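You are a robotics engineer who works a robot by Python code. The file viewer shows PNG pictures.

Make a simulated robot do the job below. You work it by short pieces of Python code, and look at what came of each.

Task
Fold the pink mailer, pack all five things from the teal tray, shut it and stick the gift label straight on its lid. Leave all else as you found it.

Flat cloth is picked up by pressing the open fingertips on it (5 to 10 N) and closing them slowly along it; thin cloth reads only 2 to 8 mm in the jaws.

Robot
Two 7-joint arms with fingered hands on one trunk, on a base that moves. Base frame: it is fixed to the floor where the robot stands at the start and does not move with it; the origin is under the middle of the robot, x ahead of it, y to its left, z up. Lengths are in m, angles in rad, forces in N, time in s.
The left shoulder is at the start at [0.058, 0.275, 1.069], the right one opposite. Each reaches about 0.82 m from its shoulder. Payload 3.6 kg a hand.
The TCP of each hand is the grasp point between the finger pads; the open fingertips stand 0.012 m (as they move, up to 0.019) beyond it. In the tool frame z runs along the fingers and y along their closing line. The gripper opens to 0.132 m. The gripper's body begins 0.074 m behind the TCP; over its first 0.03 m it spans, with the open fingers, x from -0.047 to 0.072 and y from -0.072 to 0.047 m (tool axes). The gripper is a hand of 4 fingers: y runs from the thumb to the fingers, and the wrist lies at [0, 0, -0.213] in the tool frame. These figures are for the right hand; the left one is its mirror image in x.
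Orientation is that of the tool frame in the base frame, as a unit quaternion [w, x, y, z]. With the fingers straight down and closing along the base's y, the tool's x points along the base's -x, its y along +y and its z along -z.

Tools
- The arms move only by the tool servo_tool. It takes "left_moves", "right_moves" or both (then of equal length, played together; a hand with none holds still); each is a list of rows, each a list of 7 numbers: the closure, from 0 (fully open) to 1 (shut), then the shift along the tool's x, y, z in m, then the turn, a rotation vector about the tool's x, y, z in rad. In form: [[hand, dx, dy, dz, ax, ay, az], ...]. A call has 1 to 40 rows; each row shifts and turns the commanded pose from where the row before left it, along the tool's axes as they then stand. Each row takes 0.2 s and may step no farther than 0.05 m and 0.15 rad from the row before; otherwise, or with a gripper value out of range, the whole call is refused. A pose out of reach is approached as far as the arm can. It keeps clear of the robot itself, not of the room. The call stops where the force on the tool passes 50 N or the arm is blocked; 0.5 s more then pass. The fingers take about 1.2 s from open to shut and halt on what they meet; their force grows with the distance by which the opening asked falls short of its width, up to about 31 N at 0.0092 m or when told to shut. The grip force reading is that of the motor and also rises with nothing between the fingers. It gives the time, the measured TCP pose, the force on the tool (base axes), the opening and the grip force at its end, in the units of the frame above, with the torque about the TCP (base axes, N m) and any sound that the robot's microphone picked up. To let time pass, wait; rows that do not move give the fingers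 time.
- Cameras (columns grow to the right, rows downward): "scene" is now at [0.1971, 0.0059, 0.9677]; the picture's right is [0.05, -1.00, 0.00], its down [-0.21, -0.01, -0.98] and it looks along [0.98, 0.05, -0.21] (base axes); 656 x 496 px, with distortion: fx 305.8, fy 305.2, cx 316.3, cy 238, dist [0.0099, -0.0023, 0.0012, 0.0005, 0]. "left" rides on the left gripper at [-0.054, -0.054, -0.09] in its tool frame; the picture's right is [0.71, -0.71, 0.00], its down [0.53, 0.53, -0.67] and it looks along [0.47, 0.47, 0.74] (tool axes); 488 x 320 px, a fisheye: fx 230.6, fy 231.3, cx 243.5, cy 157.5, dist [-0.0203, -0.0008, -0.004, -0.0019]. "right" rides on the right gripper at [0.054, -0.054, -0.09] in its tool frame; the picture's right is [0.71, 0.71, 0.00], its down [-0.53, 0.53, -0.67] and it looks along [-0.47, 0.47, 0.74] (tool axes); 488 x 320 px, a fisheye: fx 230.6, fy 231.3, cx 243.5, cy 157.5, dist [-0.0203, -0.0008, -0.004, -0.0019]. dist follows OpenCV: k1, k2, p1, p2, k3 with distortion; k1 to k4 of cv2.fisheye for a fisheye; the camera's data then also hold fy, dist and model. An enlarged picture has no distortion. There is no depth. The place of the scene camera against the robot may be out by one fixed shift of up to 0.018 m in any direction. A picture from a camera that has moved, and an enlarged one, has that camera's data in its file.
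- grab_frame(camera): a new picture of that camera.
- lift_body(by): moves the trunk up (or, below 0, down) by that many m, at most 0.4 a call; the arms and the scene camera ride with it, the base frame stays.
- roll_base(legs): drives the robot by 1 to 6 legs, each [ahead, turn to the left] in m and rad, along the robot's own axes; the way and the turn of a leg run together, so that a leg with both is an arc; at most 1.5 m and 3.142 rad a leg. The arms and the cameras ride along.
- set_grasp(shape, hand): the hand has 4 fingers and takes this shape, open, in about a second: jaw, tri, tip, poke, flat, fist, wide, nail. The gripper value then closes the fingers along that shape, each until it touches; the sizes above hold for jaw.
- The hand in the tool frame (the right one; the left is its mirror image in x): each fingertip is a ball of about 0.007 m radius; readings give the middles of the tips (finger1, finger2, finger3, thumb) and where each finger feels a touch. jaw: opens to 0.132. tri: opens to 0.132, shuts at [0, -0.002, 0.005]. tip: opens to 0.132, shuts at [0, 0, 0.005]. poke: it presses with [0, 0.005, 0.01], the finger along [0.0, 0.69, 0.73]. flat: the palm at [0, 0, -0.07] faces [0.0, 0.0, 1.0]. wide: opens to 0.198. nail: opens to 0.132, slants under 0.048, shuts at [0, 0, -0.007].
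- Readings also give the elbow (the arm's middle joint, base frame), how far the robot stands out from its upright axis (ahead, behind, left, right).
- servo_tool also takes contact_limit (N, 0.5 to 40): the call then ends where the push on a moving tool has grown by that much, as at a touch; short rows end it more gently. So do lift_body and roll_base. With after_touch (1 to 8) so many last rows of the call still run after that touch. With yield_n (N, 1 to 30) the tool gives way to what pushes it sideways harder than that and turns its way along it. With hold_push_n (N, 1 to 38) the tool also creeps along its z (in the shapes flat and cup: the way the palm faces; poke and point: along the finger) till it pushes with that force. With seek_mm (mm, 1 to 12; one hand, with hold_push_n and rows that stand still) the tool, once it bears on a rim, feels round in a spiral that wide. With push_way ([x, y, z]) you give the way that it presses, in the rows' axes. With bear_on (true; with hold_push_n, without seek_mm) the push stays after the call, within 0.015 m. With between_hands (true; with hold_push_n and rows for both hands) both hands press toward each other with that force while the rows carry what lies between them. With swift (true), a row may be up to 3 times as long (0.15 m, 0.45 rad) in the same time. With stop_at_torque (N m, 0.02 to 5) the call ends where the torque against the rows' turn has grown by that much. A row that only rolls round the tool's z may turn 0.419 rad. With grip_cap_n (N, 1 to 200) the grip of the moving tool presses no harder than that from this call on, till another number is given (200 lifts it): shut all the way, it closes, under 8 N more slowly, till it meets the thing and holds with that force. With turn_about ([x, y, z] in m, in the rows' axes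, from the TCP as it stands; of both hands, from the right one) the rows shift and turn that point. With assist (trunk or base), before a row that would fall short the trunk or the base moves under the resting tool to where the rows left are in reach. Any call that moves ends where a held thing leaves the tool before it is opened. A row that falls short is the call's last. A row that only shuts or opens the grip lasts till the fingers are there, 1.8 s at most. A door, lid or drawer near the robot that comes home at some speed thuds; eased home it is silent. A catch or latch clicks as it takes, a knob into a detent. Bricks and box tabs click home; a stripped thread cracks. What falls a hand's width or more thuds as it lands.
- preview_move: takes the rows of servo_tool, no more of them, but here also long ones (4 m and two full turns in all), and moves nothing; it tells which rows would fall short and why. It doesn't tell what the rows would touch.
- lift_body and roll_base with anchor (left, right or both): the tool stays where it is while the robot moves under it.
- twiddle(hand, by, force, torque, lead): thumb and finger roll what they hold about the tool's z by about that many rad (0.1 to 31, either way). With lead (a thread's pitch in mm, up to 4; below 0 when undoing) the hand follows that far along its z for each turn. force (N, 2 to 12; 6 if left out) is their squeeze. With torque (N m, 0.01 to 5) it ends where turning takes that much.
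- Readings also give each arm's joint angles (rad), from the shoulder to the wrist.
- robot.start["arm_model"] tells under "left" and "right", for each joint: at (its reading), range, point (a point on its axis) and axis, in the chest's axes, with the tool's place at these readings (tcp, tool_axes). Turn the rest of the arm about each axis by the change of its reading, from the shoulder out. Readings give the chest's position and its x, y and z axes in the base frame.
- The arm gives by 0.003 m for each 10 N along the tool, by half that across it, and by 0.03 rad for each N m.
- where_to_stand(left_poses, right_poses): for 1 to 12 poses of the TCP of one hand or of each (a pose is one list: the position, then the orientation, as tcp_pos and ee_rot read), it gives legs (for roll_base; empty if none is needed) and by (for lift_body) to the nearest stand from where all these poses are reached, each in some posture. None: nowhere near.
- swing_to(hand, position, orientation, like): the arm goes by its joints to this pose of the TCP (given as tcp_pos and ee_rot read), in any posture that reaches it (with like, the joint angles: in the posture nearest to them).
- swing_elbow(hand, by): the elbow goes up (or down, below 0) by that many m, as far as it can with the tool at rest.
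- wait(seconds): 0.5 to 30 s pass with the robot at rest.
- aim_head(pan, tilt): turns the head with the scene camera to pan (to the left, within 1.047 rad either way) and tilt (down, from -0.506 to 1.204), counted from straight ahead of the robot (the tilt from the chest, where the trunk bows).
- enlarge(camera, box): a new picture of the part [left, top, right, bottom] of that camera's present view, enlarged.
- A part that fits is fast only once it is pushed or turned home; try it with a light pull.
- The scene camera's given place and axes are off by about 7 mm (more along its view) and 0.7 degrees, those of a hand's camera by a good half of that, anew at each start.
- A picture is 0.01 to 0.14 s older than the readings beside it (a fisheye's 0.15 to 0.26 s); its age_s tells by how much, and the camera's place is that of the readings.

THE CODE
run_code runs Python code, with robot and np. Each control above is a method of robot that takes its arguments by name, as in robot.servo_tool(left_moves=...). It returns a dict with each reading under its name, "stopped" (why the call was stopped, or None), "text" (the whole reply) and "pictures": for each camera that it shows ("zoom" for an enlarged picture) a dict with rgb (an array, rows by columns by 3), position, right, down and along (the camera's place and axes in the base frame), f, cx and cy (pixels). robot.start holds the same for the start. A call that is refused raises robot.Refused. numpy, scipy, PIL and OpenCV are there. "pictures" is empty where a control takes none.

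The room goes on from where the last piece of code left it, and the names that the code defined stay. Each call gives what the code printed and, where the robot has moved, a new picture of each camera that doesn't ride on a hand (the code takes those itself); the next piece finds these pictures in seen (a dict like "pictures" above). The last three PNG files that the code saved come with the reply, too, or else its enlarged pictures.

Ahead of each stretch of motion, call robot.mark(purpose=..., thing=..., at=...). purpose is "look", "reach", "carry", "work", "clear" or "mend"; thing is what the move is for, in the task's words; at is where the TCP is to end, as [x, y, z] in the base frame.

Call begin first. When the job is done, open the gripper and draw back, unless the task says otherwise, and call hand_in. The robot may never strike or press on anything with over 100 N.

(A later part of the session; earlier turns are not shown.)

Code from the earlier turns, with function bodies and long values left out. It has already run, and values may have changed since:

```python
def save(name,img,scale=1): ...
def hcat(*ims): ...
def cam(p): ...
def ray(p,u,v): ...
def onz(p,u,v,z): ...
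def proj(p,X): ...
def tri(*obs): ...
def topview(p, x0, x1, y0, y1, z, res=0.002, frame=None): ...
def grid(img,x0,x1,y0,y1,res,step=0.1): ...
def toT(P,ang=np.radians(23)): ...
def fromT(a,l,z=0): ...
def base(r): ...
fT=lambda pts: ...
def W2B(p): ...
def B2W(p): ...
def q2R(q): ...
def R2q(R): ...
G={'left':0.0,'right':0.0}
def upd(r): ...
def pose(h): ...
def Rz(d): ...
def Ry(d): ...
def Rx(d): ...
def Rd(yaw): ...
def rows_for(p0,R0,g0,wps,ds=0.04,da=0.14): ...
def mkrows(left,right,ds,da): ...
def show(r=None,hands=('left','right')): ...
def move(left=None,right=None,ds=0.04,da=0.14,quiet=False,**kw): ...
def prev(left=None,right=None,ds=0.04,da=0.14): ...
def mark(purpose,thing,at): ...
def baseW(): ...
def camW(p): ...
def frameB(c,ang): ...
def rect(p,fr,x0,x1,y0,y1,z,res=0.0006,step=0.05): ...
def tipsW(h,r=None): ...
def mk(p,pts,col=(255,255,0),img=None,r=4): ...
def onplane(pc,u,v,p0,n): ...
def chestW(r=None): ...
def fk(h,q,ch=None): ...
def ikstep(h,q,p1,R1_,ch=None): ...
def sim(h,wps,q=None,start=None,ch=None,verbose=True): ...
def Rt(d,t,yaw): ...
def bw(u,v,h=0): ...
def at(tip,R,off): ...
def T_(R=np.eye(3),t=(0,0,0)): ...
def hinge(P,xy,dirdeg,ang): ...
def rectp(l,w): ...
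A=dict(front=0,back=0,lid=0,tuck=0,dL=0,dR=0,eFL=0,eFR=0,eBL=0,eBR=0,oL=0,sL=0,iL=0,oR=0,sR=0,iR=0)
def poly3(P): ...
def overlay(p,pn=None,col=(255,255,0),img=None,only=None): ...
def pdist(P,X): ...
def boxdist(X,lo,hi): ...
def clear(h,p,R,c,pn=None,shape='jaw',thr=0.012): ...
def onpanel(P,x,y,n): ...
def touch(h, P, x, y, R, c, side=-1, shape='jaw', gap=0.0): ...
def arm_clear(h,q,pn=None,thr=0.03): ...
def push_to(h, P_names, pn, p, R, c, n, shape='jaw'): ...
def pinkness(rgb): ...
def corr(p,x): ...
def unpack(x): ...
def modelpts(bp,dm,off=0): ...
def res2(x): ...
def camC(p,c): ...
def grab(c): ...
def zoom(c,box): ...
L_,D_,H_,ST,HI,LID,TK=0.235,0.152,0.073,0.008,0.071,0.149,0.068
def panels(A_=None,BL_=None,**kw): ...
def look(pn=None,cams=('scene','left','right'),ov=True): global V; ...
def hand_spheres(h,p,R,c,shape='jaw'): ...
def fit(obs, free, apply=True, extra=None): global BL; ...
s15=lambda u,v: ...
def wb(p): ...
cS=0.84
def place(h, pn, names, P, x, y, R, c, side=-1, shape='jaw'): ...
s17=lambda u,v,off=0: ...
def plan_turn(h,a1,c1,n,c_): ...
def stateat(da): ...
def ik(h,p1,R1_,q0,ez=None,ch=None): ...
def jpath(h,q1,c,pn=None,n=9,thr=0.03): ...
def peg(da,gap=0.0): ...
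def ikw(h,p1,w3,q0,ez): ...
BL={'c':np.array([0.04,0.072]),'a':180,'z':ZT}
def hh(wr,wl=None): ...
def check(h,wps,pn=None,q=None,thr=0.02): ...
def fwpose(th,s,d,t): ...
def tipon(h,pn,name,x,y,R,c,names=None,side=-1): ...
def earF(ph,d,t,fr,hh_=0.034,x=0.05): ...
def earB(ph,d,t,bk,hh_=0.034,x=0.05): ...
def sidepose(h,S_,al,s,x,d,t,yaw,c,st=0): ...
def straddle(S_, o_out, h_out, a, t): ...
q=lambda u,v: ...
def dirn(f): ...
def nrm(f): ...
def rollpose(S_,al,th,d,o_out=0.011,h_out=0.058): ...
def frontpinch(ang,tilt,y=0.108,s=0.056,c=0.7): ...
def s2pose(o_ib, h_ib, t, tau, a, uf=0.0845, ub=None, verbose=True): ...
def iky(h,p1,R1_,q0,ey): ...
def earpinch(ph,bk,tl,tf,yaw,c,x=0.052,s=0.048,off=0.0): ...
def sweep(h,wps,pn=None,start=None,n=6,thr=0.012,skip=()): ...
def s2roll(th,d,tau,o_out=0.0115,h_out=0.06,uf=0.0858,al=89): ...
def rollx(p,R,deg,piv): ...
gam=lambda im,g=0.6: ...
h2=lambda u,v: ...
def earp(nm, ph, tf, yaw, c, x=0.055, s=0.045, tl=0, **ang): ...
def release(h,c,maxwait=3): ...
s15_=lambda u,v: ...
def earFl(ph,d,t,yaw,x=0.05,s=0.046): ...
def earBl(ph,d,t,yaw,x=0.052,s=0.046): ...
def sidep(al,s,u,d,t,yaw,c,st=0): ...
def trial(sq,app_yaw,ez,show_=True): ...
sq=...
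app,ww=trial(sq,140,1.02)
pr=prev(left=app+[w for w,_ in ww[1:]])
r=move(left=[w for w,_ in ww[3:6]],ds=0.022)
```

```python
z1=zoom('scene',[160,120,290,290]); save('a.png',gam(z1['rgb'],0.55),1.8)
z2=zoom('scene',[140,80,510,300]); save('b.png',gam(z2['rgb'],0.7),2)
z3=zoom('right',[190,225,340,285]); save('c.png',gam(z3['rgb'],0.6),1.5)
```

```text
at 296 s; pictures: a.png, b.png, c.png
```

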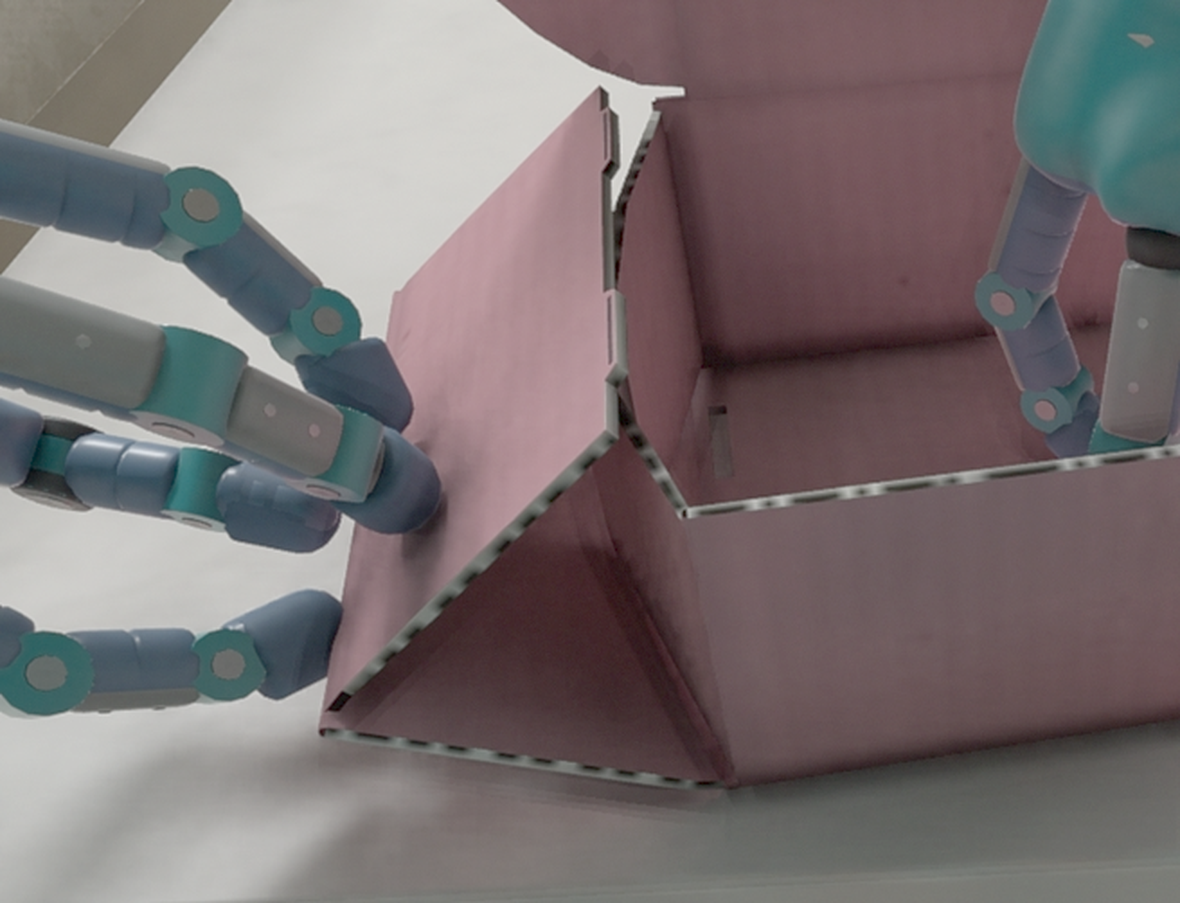

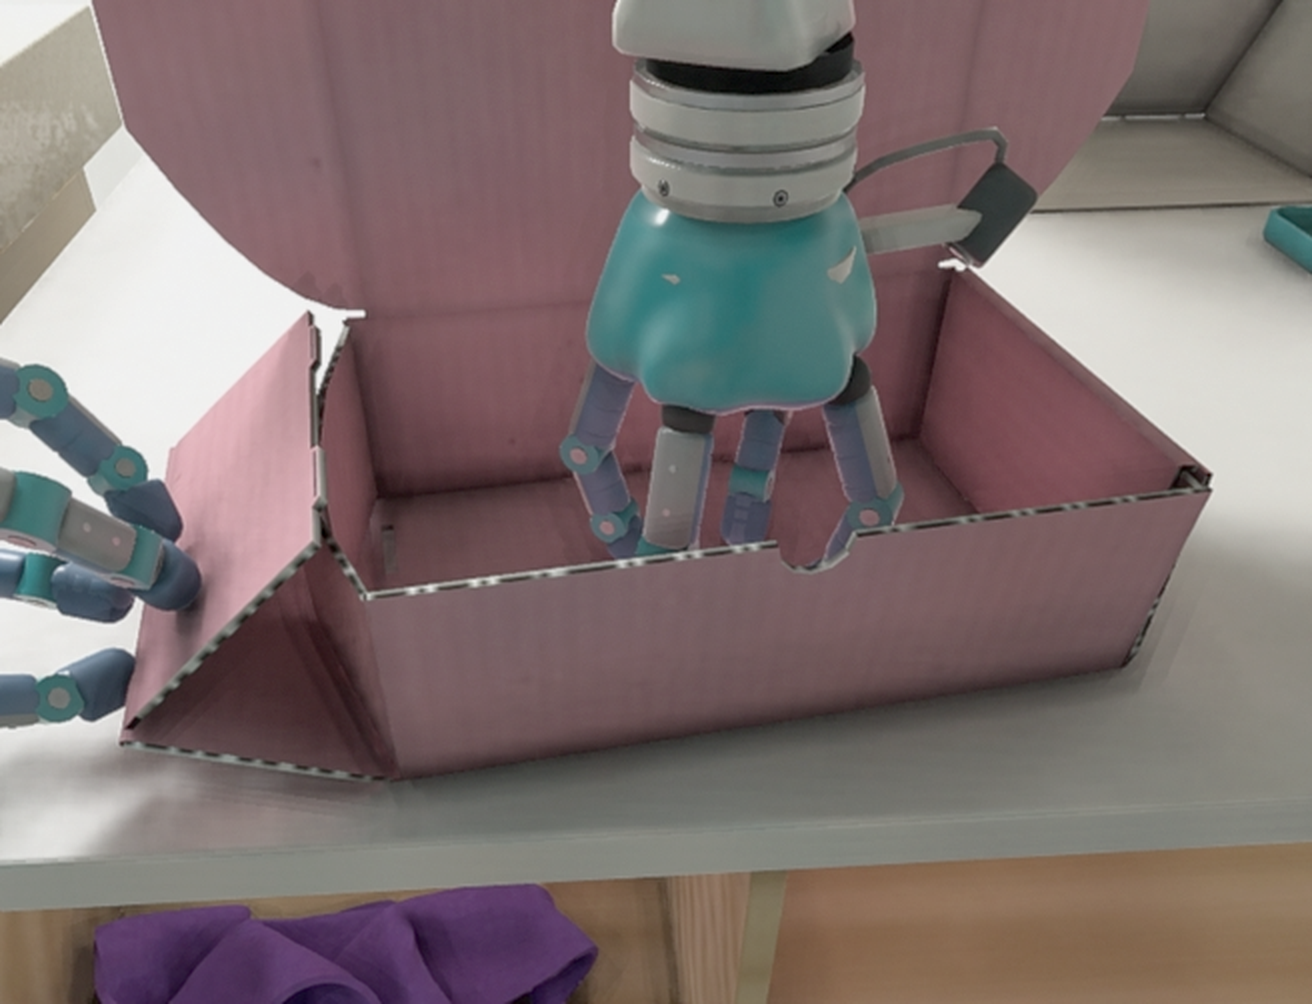

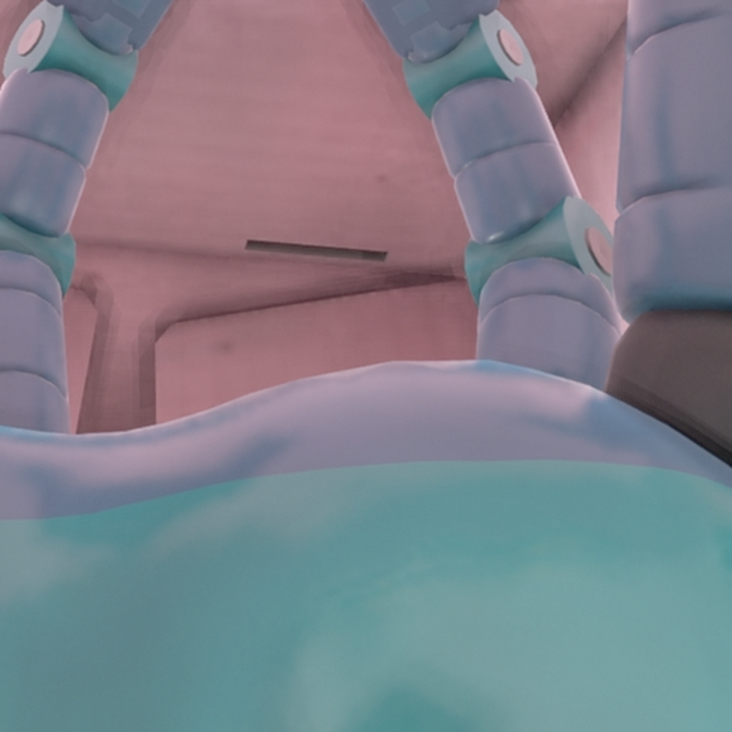

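```python
q18=lambda u,v:(u/1.8,v/1.8)
BL['a']=188; BL['c']=np.array([0.11,0.04]); A.update(oR=25,sR=50,iR=50)
obs=[(z1,'oR',(0.075,0.076),q18(322,733)),(z1,'oR',(0.075,-0.076),q18(393,294)),(z1,'iR',(0.071,0.0725),q18(614,434)),(z1,'iR',(0.071,-0.0725),q18(600,90)),(z1,'iR',(0,0.0725),q18(348,697)),
(z1,'front',(0.0,-0.1175),q18(733,783)),(z1,'front',(0.073,-0.1175),q18(686,514)),(z1,'back',(0.073,0.1175),q18(655,102)),(z1,'base',(-0.076,-0.1175),q18(702,366)),
(z1,'eFR',(0.048,0.068),q18(626,402)),(z1,'eBR',(0.048,-0.068),q18(620,205)),
(z2,'front',(0,0.1175),h2(1123,666)),(z2,'front',(0.073,0.1175),h2(1206,488)),(z2,'base',(-0.0745,0.1085),h2(918,438))]
fit(obs,['cx','cy','a','front','back','oR','sR','iR','eFR','eBR'])
pn=panels()
for nm,sg in(('eFR',1),('eBR',-1)):
    c_=onpanel(pn[nm],0.072,sg*0.003,0); b=wb(c_); print(nm,'tip bottom: out %.4f h %.4f angle %.0f'%(-b[1]-L_/2,b[2],np.degrees(np.arctan2(b[2],-b[1]-L_/2))))
save('a.png',overlay(z1,pn,img=gam(z1['rgb'],0.55)),1.8); save('c.png',overlay(z3,pn,img=gam(z3['rgb'],0.6),only=['base','eFR','eBR','oR']),1.5)
print([(wb(t)).round(3) for t in tipsW('left')])
```

```text
{'cx': np.float64(112.0), 'cy': np.float64(34.4), 'a': np.float64(189.3), 'front': np.float64(84.8), 'back': np.float64(86.3), 'oR': np.float64(23.1), 'sR': np.float64(108.4), 'iR': np.float64(7.9), 'eFR': np.float64(79.8), 'eBR': np.float64(79.7)} res [ 2.1  6.1  4.2  3.8  3.1  2.9  2.   1.5  4.5 18.3  0.1  2.7  1.7  6.3]
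eFR tip bottom: out 0.0128 h 0.0095 angle 36
eBR tip bottom: out 0.0129 h 0.0076 angle 31
[array([ 0.046, -0.194,  0.029]), array([ 0.039, -0.174,  0.053]), array([ 0.013, -0.181,  0.054]), array([ 0.016, -0.196,  0.035])]
at 296 s; pictures: a.png, c.png
```

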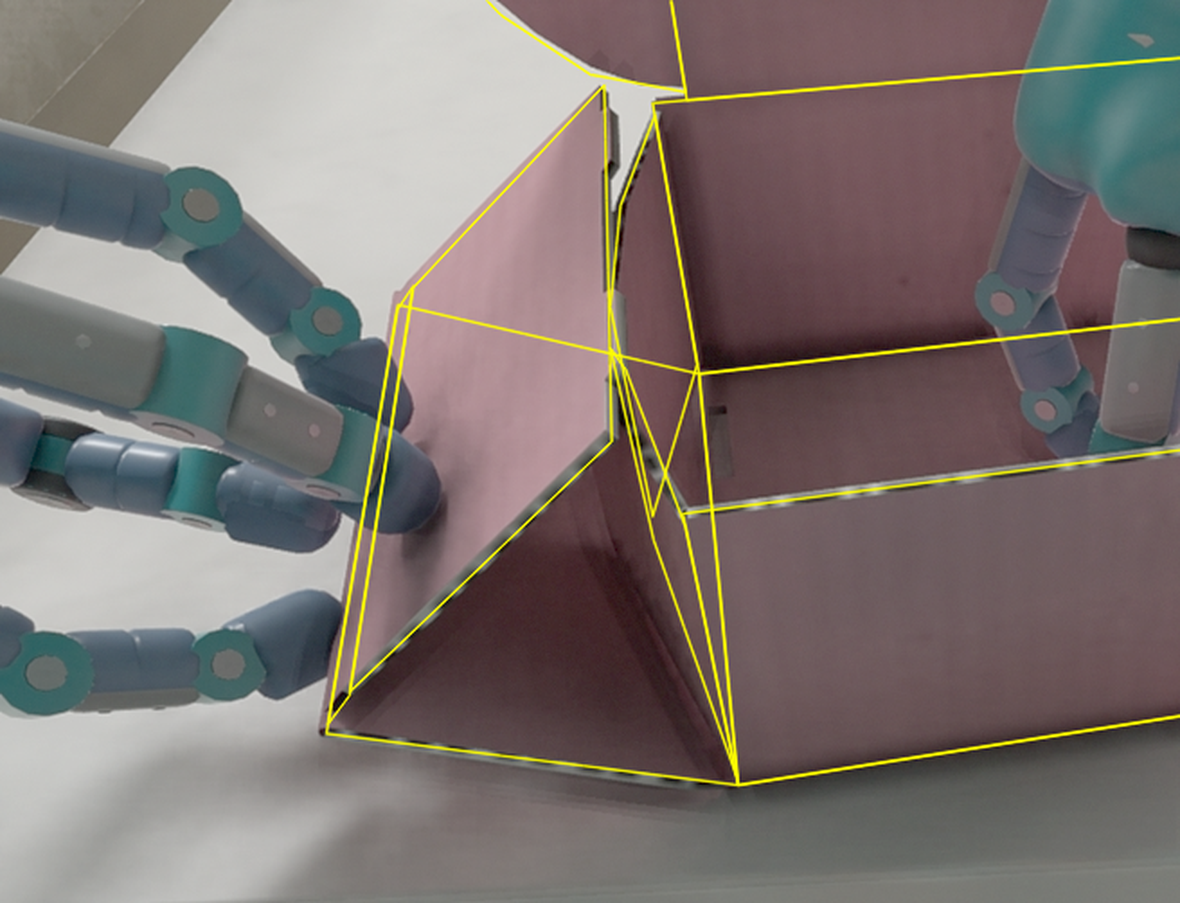

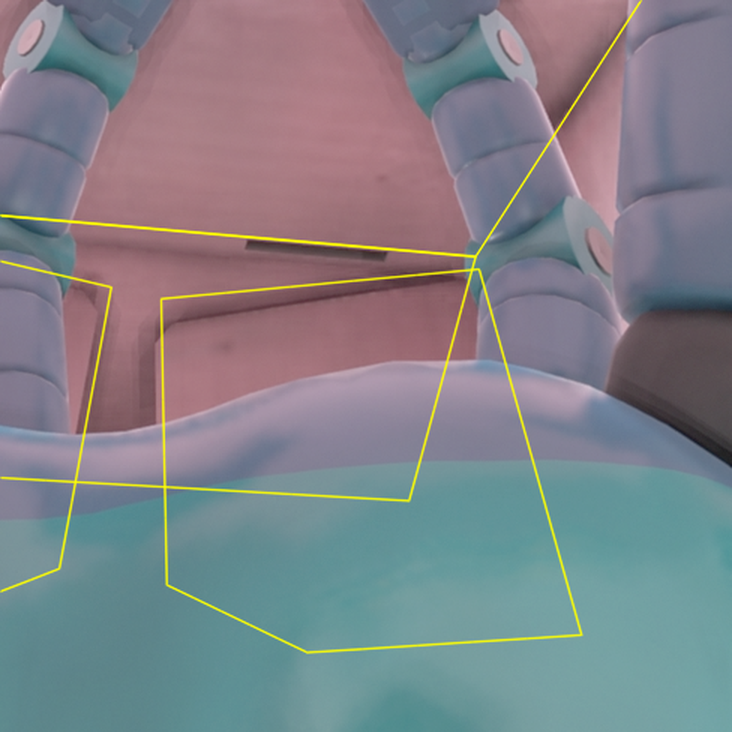

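```python
def wallpose(al,s,t,a,u=0.0):
    lo=s*dirn(al)+0.009*nrm(al); tr_=np.radians(t); up=lo+2*a*np.array([-np.cos(tr_),np.sin(tr_)])
    best=None
    for th in np.arange(0,170,1.0):
        root=0.075*dirn(al)+0.008*dirn(al+th*0.6); v=up-root; gap=v@nrm(al+th)
        if gap>=0.008: best=(th,v@dirn(al+th)); break
    print('al',al,'low',lo.round(3),'theta %.0f d %.3f'%best,end='')
    w=straddle('R',lo[0],lo[1],a,t)
    ear=max(0,min(1,(al-33)/57))
    return (w[0]+bw(u,0)-bw(0,0),w[1],w[2]),panels(oR=al,sR=best[0]*0.6,iR=best[0]*0.4,eFR=80+10*ear,eBR=80+10*ear)
sq=[(21,0.0745,60,0.036),(33,0.071,59,0.036),(48,0.067,56,0.036),(63,0.063,52,0.036),(78,0.060,47,0.036),(89,0.058,42,0.036)]
ww=[wallpose(*s) for s in sq]
p0,R0=pose('left'); vb=Rz(BL['a'])@np.array([0,1.,0]); e0=ww[0][0]
pre=(e0[0]-vb*0.03+[0,0,0.0],e0[1],e0[2])
print(pre[0],p0, clear('left',*pre,panels(oR=21,sR=45,iR=30),thr=0.025))
qq=None;pv=None
for w,pn in [(pre,panels())]+ww:
    qq=sim('left',[w],q=qq,start=pv); pv=w[:2]
    print('    ',w[0].round(3),clear('left',*w,pn,thr=0.02),arm_clear('left',qq,pn))
```

```text
al 21 low [0.073 0.018] theta 114 d 0.056   inner tips [0.037 0.081] c 0.33
al 33 low [0.064 0.031] theta 104 d 0.055   inner tips [0.027 0.093] c 0.33
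al 48 low [0.052 0.044] theta 94 d 0.054   inner tips [0.011 0.103] c 0.33
al 63 low [0.037 0.052] theta 84 d 0.051   inner tips [-0.008  0.109] c 0.33
al 78 low [0.021 0.057] theta 75 d 0.048   inner tips [-0.028  0.109] c 0.33
al 89 low [0.01  0.058] theta 69 d 0.046   inner tips [-0.043  0.106] c 0.33
[0.0785 0.2382 0.875 ] [0.0537 0.218  0.8702] ['oR-/f1tip 25', 'sR-/f1tip 24', 'iR+/f3tip -6', 'table/cam 13', 'island/body 6']
left elbow [-0.21  0.55  1.  ] wrist [0.05 0.42 0.98] min elbow y 0.55 err 0.000 [ 0.47  0.73 -0.57  1.57 -1.38  0.97  1.21]
     [0.078 0.238 0.875] ['table/cam 13', 'island/body 6'] ['island/arm 31']
left elbow [-0.19  0.54  0.99] wrist [0.05 0.39 0.98] min elbow y 0.54 err 0.000 [ 0.51  0.68 -0.61  1.56 -1.44  0.94  1.27]
     [0.083 0.209 0.875] ['oR-/f1tip -1', 'sR-/f1tip 0', 'iR-/f2tip -1', 'table/cam 13'] ['island/arm 31']
left elbow [-0.19  0.54  1.  ] wrist [0.06 0.38 1.  ] min elbow y 0.54 err 0.000 [ 0.54  0.68 -0.63  1.59 -1.47  0.93  1.34]
     [0.085 0.2   0.888] ['eFR-/f2tip 19', 'eBR-/f3tip 20', 'oR-/f1tip -1', 'sR+/f1tip 1', 'iR-/f3tip -1'] ['island/arm 45']
left elbow [-0.17  0.54  1.01] wrist [0.06 0.36 1.02] min elbow y 0.54 err 0.000 [ 0.6   0.69 -0.67  1.63 -1.54  0.94  1.47]
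     [0.087 0.185 0.899] ['oR-/f1tip -0', 'sR-/f1 3', 'iR-/f2tip -1'] []
left elbow [-0.15  0.53  1.02] wrist [0.06 0.33 1.04] min elbow y 0.53 err 0.000 [ 0.68  0.67 -0.73  1.64 -1.63  0.96  1.6 ]
     [0.09  0.168 0.906] ['oR-/f1tip -1', 'sR-/th 6', 'iR-/f3tip -1'] []
left elbow [-0.13  0.51  1.03] wrist [0.07 0.3  1.05] min elbow y 0.51 err 0.000 [ 0.76  0.64 -0.79  1.64 -1.71  1.    1.73]
     [0.093 0.151 0.91 ] ['eFR-/f1tip 10', 'eBR-/thtip 10', 'oR-/f1tip -1', 'sR-/th 8', 'iR-/f2tip -1'] []
left elbow [-0.12  0.5   1.04] wrist [0.07 0.28 1.07] min elbow y 0.50 err 0.000 [ 0.83  0.61 -0.84  1.61 -1.78  1.05  1.82]
     [0.095 0.137 0.909] ['eFR-/f1tip 0', 'eBR-/thtip 0', 'oR-/f1tip -0', 'sR-/f1 10', 'iR-/f2tip -1'] []
at 296 s; pictures: none, as the robot has not moved
```

```python
sq[0]=(21,0.0745,57,0.036); ww=[wallpose(*s) for s in sq]; e0=ww[0][0]
pre=(e0[0]-vb*0.012+[0,0,0.001],e0[1],e0[2])
sweep('left',[pre],panels(oR=21,sR=60,iR=45),thr=0.025)
mark('mend','pink mailer: get under the left side wall',pre[0])
r=move(left=[(p0-vb*0.014+[0,0,0.003],R0,cS,1),(*pre,3)],quiet=True); print(r['stopped'])
pr_,Rr=pose('right'); hp=bw(0.0,0.04,0.016); Rh=Rd(45+BL['a']-180)
print(wb(pr_))
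mark('mend','pink mailer: hold its floor down',hp)
r=move(right=[(pr_+[0,0,0.016],Rr,0.7,1),(hp+[0,0,0.012],Rh,0.7,2),(hp+[0,0,0.006],Rh,0.7,1)],quiet=True); show(r,('right',))
r=upd(robot.servo_tool(right_moves=[[0.7,0,0,0,0,0,0]]*4,hold_push_n=24,bear_on=True)); show(r)
print(np.hypot(*np.array(r['left_fingertips'])[:,:2].T).round(3),[(wb(t)).round(3) for t in tipsW('left')])
look(panels(oR=21,sR=60,iR=45))
```

```text
al 21 low [0.073 0.018] theta 117 d 0.056   inner tips [0.034 0.079] c 0.33
al 33 low [0.064 0.031] theta 104 d 0.055   inner tips [0.027 0.093] c 0.33
al 48 low [0.052 0.044] theta 94 d 0.054   inner tips [0.011 0.103] c 0.33
al 63 low [0.037 0.052] theta 84 d 0.051   inner tips [-0.008  0.109] c 0.33
al 78 low [0.021 0.057] theta 75 d 0.048   inner tips [-0.028  0.109] c 0.33
al 89 low [0.01  0.058] theta 69 d 0.046   inner tips [-0.043  0.106] c 0.33
  leg 0 [0.082 0.219 0.875] [(0, 'oR+/f1tip'), (-4, 'sR-/f1tip'), (-8, 'iR-/f2tip'), (15, 'table/f1tip'), (25, 'island/cam')]
None
[ 0.0096 -0.0014  0.0121]
t 298.9 stopped: None
right p [ 0.1164 -0.003   0.8368] z [-0. -0. -1.] y [-0.82  0.58 -0.  ] F [-0.4 -1.6  2. ] gap 0.0396 gf 0.0 elb [-0.05 -0.22  1.15] q [ 1.33  0.43 -1.51  1.19 -1.66  1.25  1.65]
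  > right_touch: [[0.0259, 0.0, 0.0126], -, [-0.025, -0.0012, 0.0133], -]
  > right joints allow a turn about the tool's z of: [1.396, -4.538]
  > stops so far: 1
t 299.9 stopped: None
left p [0.0824 0.214  0.8754] z [ 0.14 -0.83 -0.53] y [-0.63 -0.49  0.6 ] F [0.1 0.3 0.1] gap 0.0885 gf 0.0 elb [-0.19  0.54  1.  ] q [ 0.51  0.69 -0.61  1.6  -1.49  0.95  1.33]
right p [ 0.1166 -0.0041  0.8355] z [ 0.   -0.01 -1.  ] y [-0.81  0.58 -0.01] F [-2.9 -4.2 23.7] gap 0.0414 gf 0.1 elb [-0.05 -0.22  1.15] q [ 1.33  0.42 -1.51  1.18 -1.66  1.25  1.64]
  > left_touch: [-, [0.0038, 0.0514, 0.0128], -, -]
  > right_touch: [[0.0264, 0.0011, 0.0113], [0.0001, 0.0254, 0.0118], [-0.0252, 0.0008, 0.0123], [0.001, -0.0291, 0.0127]]
  > right joints allow a turn about the tool's z of: [1.396, -4.538]
  > stops so far: 1
[0.052 0.051 0.051 0.05 ] [array([ 0.036, -0.197,  0.018]), array([ 0.036, -0.158,  0.08 ]), array([-0.037, -0.159,  0.08 ]), array([-0.035, -0.198,  0.02 ])]
at 300 s; pictures: scene, a.png, b.png
```

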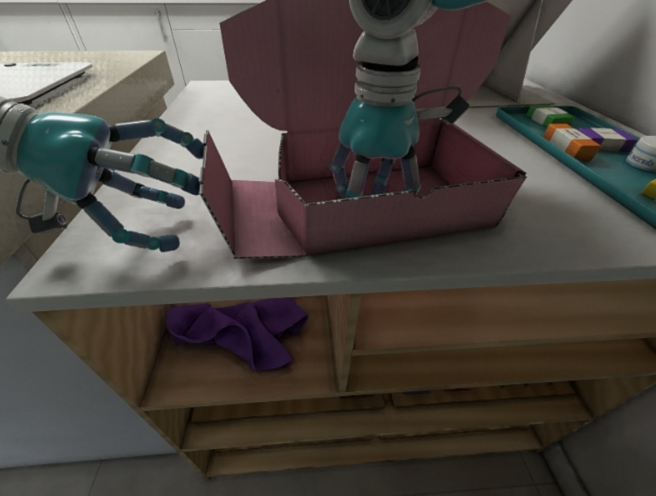

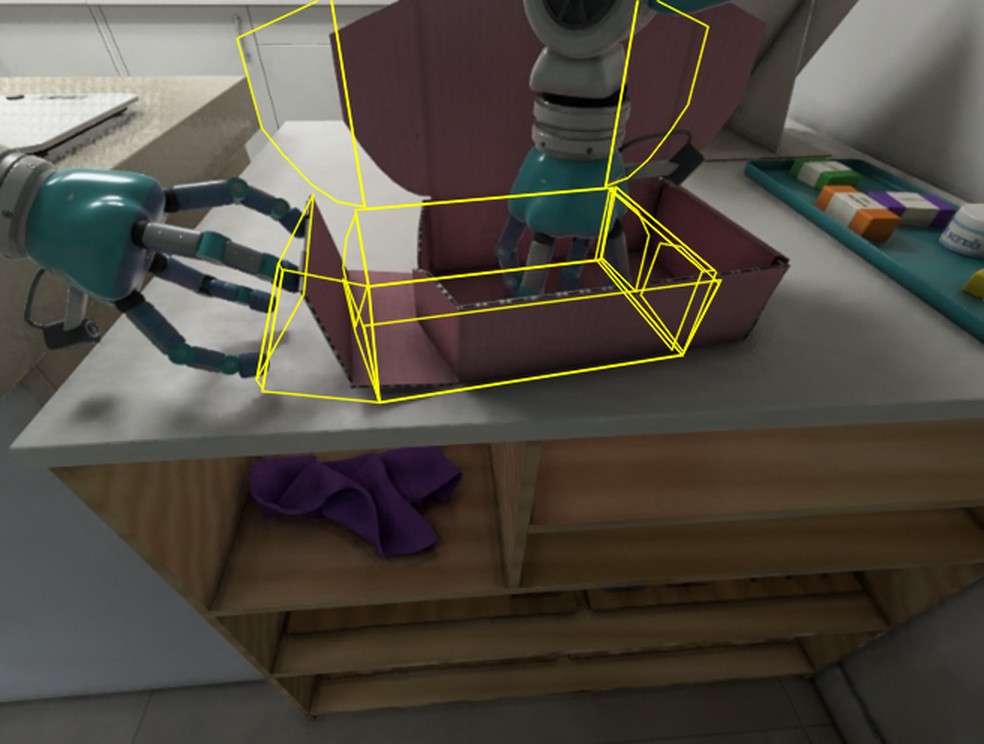

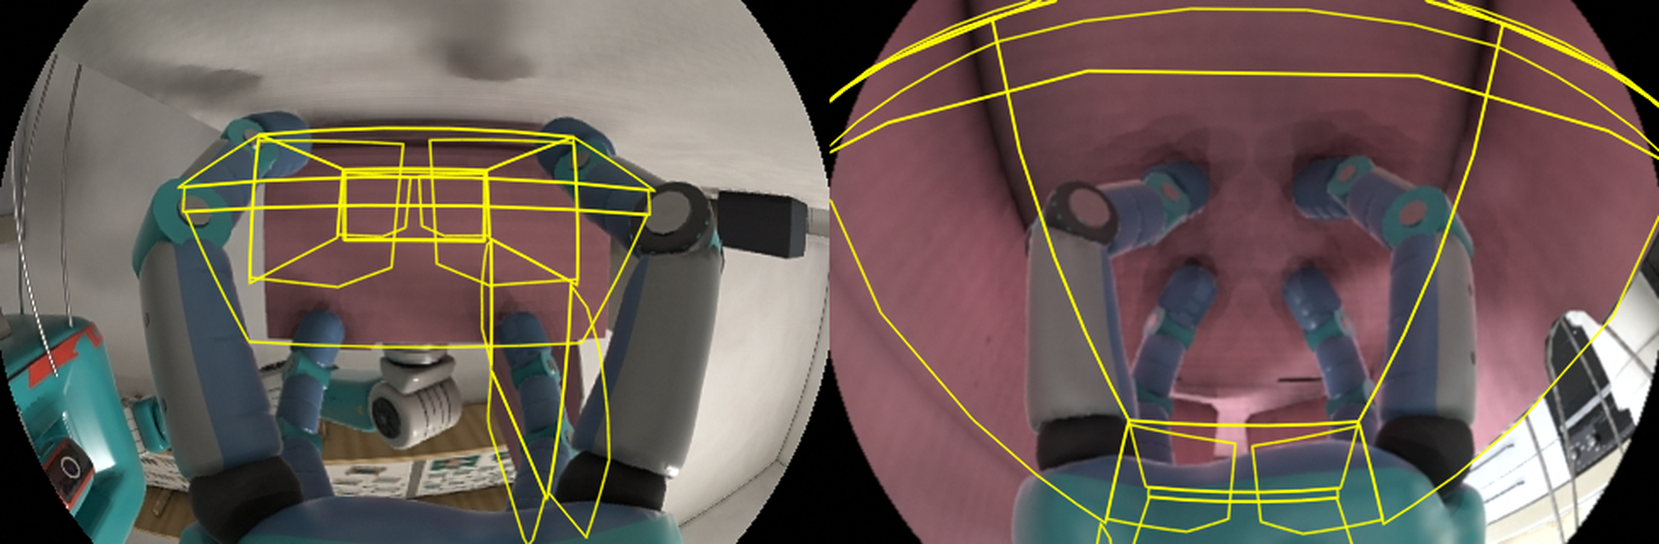

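```python
z2=zoom('scene',[170,80,560,300]); save('b.png',gam(z2['rgb'],0.7),2)
```

```text
at 300 s; pictures: b.png
```

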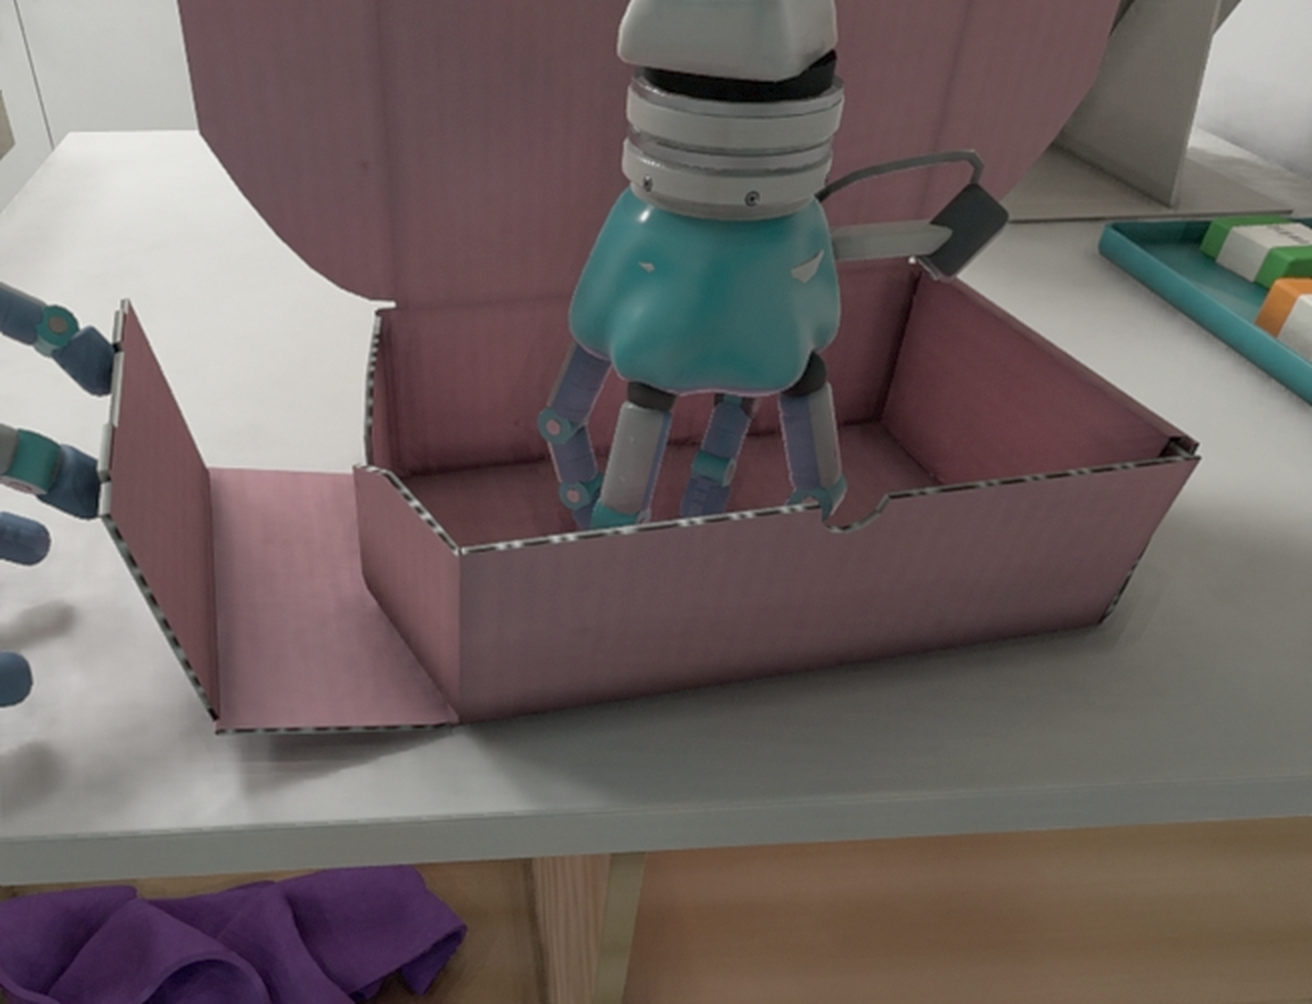

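```python
BL['a']=190; BL['c']=np.array([0.125,-0.018]); A.update(oR=12,sR=35,iR=35)
obs=[(z2,'oR',(0.075,0.076),h2(218,730)),(z2,'oR',(0.075,-0.076),h2(209,467)),(z2,'iR',(0.071,0.0725),h2(106,514)),(z2,'iR',(0.071,-0.0725),h2(126,300)),
(z2,'front',(0.0,-0.1175),h2(456,722)),(z2,'front',(0.073,-0.1175),h2(459,551)),(z2,'back',(0.073,0.1175),h2(377,312)),
(z2,'eFR',(0.048,0.068),h2(388,473)),(z2,'eFR',(0.072,0.056),h2(356,467)),(z2,'eBR',(0.072,-0.056),h2(368,440)),
(z2,'front',(0,0.1175),h2(1099,623)),(z2,'front',(0.073,0.1175),h2(1196,457)),(z2,'base',(-0.0745,0.1085),h2(880,420))]
fit(obs,['cx','cy','a','front','back','oR','sR','iR','eFR','eBR'])
pr_,Rr=pose('right'); hp=bw(0.0,0.04,0.016); Rh=Rd(45+BL['a']-180)
print(wb(pr_),clear('right',hp,Rh,0.7,thr=0.02))
mark('mend','pink mailer: hold its floor down',hp)
r=move(right=[(pr_+[0,0,0.022],Rr,0.7,2),(hp+[0,0,0.018],Rh,0.7,2),(hp+[0,0,0.008],Rh,0.7,1)],quiet=True); show(r,('right',))
r=upd(robot.servo_tool(right_moves=[[0.7,0,0,0,0,0,0]]*4,hold_push_n=24,bear_on=True)); show(r)
look(panels())
```

```text
{'cx': np.float64(126.8), 'cy': np.float64(-22.4), 'a': np.float64(189.4), 'front': np.float64(85.7), 'back': np.float64(87.6), 'oR': np.float64(11.1), 'sR': np.float64(29.6), 'iR': np.float64(41.5), 'eFR': np.float64(73.8), 'eBR': np.float64(78.7)} res [1.5 1.6 1.7 2.5 1.8 1.  0.5 1.2 1.3 0.1 2.  1.5 5.9]
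[ 0.0071 -0.0197  0.0125] ['base+/f1tip 4', 'table/f1tip 7']
t 301.3 stopped: None
right p [ 0.133  -0.061   0.8362] z [-0.    0.01 -1.  ] y [-0.82  0.58  0.01] F [-0.2 -0.4  6.5] gap 0.0396 gf 0.1 elb [-0.05 -0.26  1.15] q [ 1.3   0.55 -1.5   1.2  -1.64  1.23  1.53]
  > right_touch: [[0.0255, -0.0022, 0.0129], -, [-0.0267, -0.0022, 0.0127], -]
  > right joints allow a turn about the tool's z of: [1.396, -4.538]
  > stops so far: 1
t 302.6 stopped: None
left p [0.0809 0.2137 0.8752] z [ 0.14 -0.83 -0.53] y [-0.63 -0.49  0.6 ] F [-0.2  1.1 -0.2] gap 0.0885 gf 0.0 elb [-0.19  0.54  1.  ] q [ 0.51  0.69 -0.61  1.6  -1.49  0.95  1.33]
right p [ 0.1343 -0.0619  0.8353] z [-0.  0. -1.] y [-0.82  0.58  0.  ] F [-5.7 -2.9 25.4] gap 0.0406 gf 0.0 elb [-0.06 -0.26  1.15] q [ 1.3   0.54 -1.5   1.19 -1.65  1.23  1.52]
  > right_touch: [[0.0262, -0.0001, 0.0123], [0.0005, 0.0263, 0.0116], [-0.0244, 0.0007, 0.0123], [0.0012, -0.0278, 0.0119]]
  > right joints allow a turn about the tool's z of: [1.396, -4.538]
  > stops so far: 1
at 303 s; pictures: scene, a.png, b.png
```

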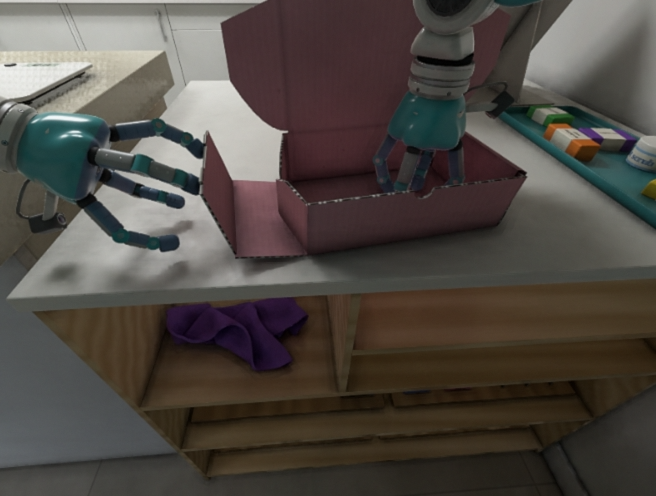

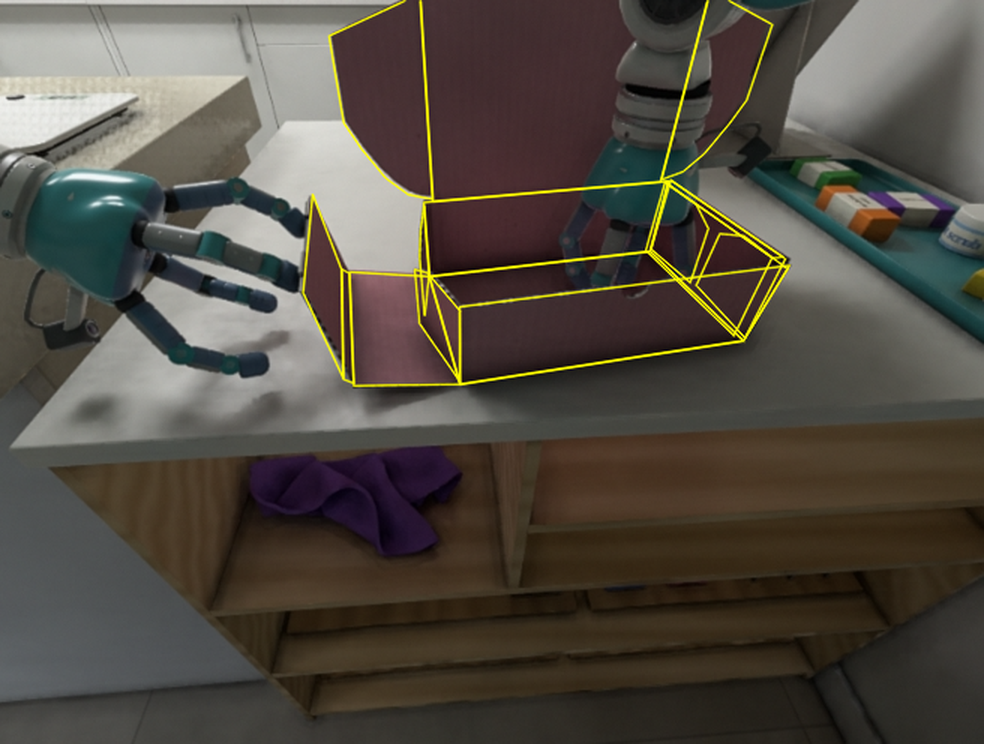

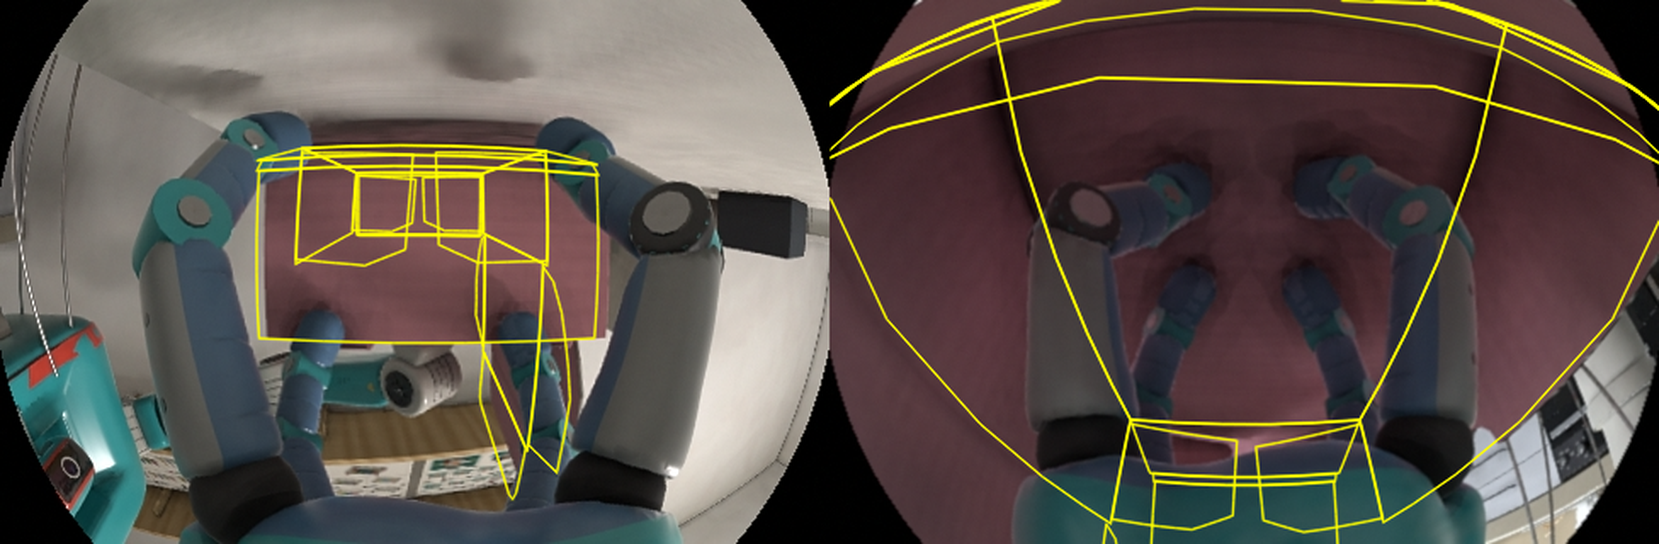

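```python
P1=wallpose(21,0.0745,57,0.036)[0]
P2=straddle('R',0.078,0.0135,0.036,35)
pn2=panels(oR=15,sR=80,iR=66,eFR=87,eBR=87)
print(clear('left',*P2,pn2,thr=0.012),hh((*pose('right'),0.7),P2))
check('left',[P1,P2],pn2,thr=0.0)
mark('work','pink mailer: nudge the left ears in with the inner wall',P2[0])
r=move(left=[(P1[0],P1[1],G['left'],3),(P2[0],P2[1],G['left'],4)]); show(r,('right',))
print([(wb(t)+[0,L_/2,0]).round(3) for t in tipsW('left')])
z1=zoom('scene',[190,120,350,290]); save('a.png',hcat(gam(z1['rgb'],0.55),overlay(z1,pn2,img=gam(z1['rgb'],0.55))),1.25)
z3=zoom('right',[170,205,340,275]); save('c.png',hcat(gam(z3['rgb'],0.6),overlay(z3,pn2,img=gam(z3['rgb'],0.6),only=['base','eFR','eBR'])),1.3)
```

```text
al 21 low [0.073 0.018] theta 117 d 0.056   inner tips [0.034 0.079] c 0.33
   inner tips [0.019 0.055] c 0.33
['eFR-/f2tip 7', 'eBR-/f3tip 7', 'oR-/f1tip -1', 'sR-/f1tip -1', 'iR-/f2tip -1', 'table/f1tip 9'] Rf3/Lf3tip 126
left elbow [-0.16  0.5   0.99] wrist [0.07 0.33 0.99] min elbow y 0.50 err 0.000 [ 0.62  0.55 -0.69  1.49 -1.59  0.91  1.41]
      [0.098 0.15  0.874] ['oR-/f1tip -8', 'sR+/thtip -7'] ['island/arm 38'] Rf3/Lf3tip 144
left elbow [-0.11  0.48  1.04] wrist [0.08 0.26 1.04] min elbow y 0.48 err 0.000 [ 0.83  0.55 -0.89  1.5  -1.86  1.09  1.8 ]
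      [0.099 0.144 0.861] ['oR-/f1tip -1', 'sR-/f1tip -1', 'iR-/f2tip -1'] [] Rf3/Lf3tip 126
t 304.5 stopped: None
left p [0.0992 0.145  0.8621] z [ 0.09 -0.57 -0.82] y [-0.6  -0.69  0.41] F [-0.5  3.1  1. ] gap 0.0886 gf 0.1 elb [-0.11  0.48  1.03] q [ 0.83  0.56 -0.88  1.52 -1.86  1.1   1.81]
  > left_touch: [[-0.0462, 0.0043, 0.0084], [-0.0035, 0.0535, 0.0136], [0.0526, -0.004, 0.0132], [0.0038, -0.0473, 0.008]]
  > right_touch: [[0.0258, -0.0003, 0.0126], [0.0006, 0.027, 0.0131], [-0.025, -0.0011, 0.0127], [0.0002, -0.0301, 0.013]]
  > left joints allow a turn about the tool's z of: [4.712, -1.571]
  > stops so far: 1
t 304.5 stopped: None
right p [ 0.135  -0.0617  0.8359] z [-0.  0. -1.] y [-0.81  0.58  0.  ] F [-3.5 -3.  23.3] gap 0.0392 gf 0.0 elb [-0.05 -0.26  1.15] q [ 1.3   0.54 -1.49  1.19 -1.64  1.24  1.52]
  > left_touch: [[-0.0462, 0.0043, 0.0084], [-0.0035, 0.0535, 0.0136], [0.0526, -0.004, 0.0132], [0.0038, -0.0473, 0.008]]
  > right_touch: [[0.0258, -0.0003, 0.0126], [0.0006, 0.027, 0.0131], [-0.025, -0.0011, 0.0127], [0.0002, -0.0301, 0.013]]
  > left joints allow a turn about the tool's z of: [4.712, -1.571]
  > stops so far: 1
[array([ 0.036, -0.08 ,  0.014]), array([ 0.036, -0.019,  0.056]), array([-0.036, -0.02 ,  0.056]), array([-0.037, -0.079,  0.014])]
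at 304 s; pictures: scene, a.png, c.png
```

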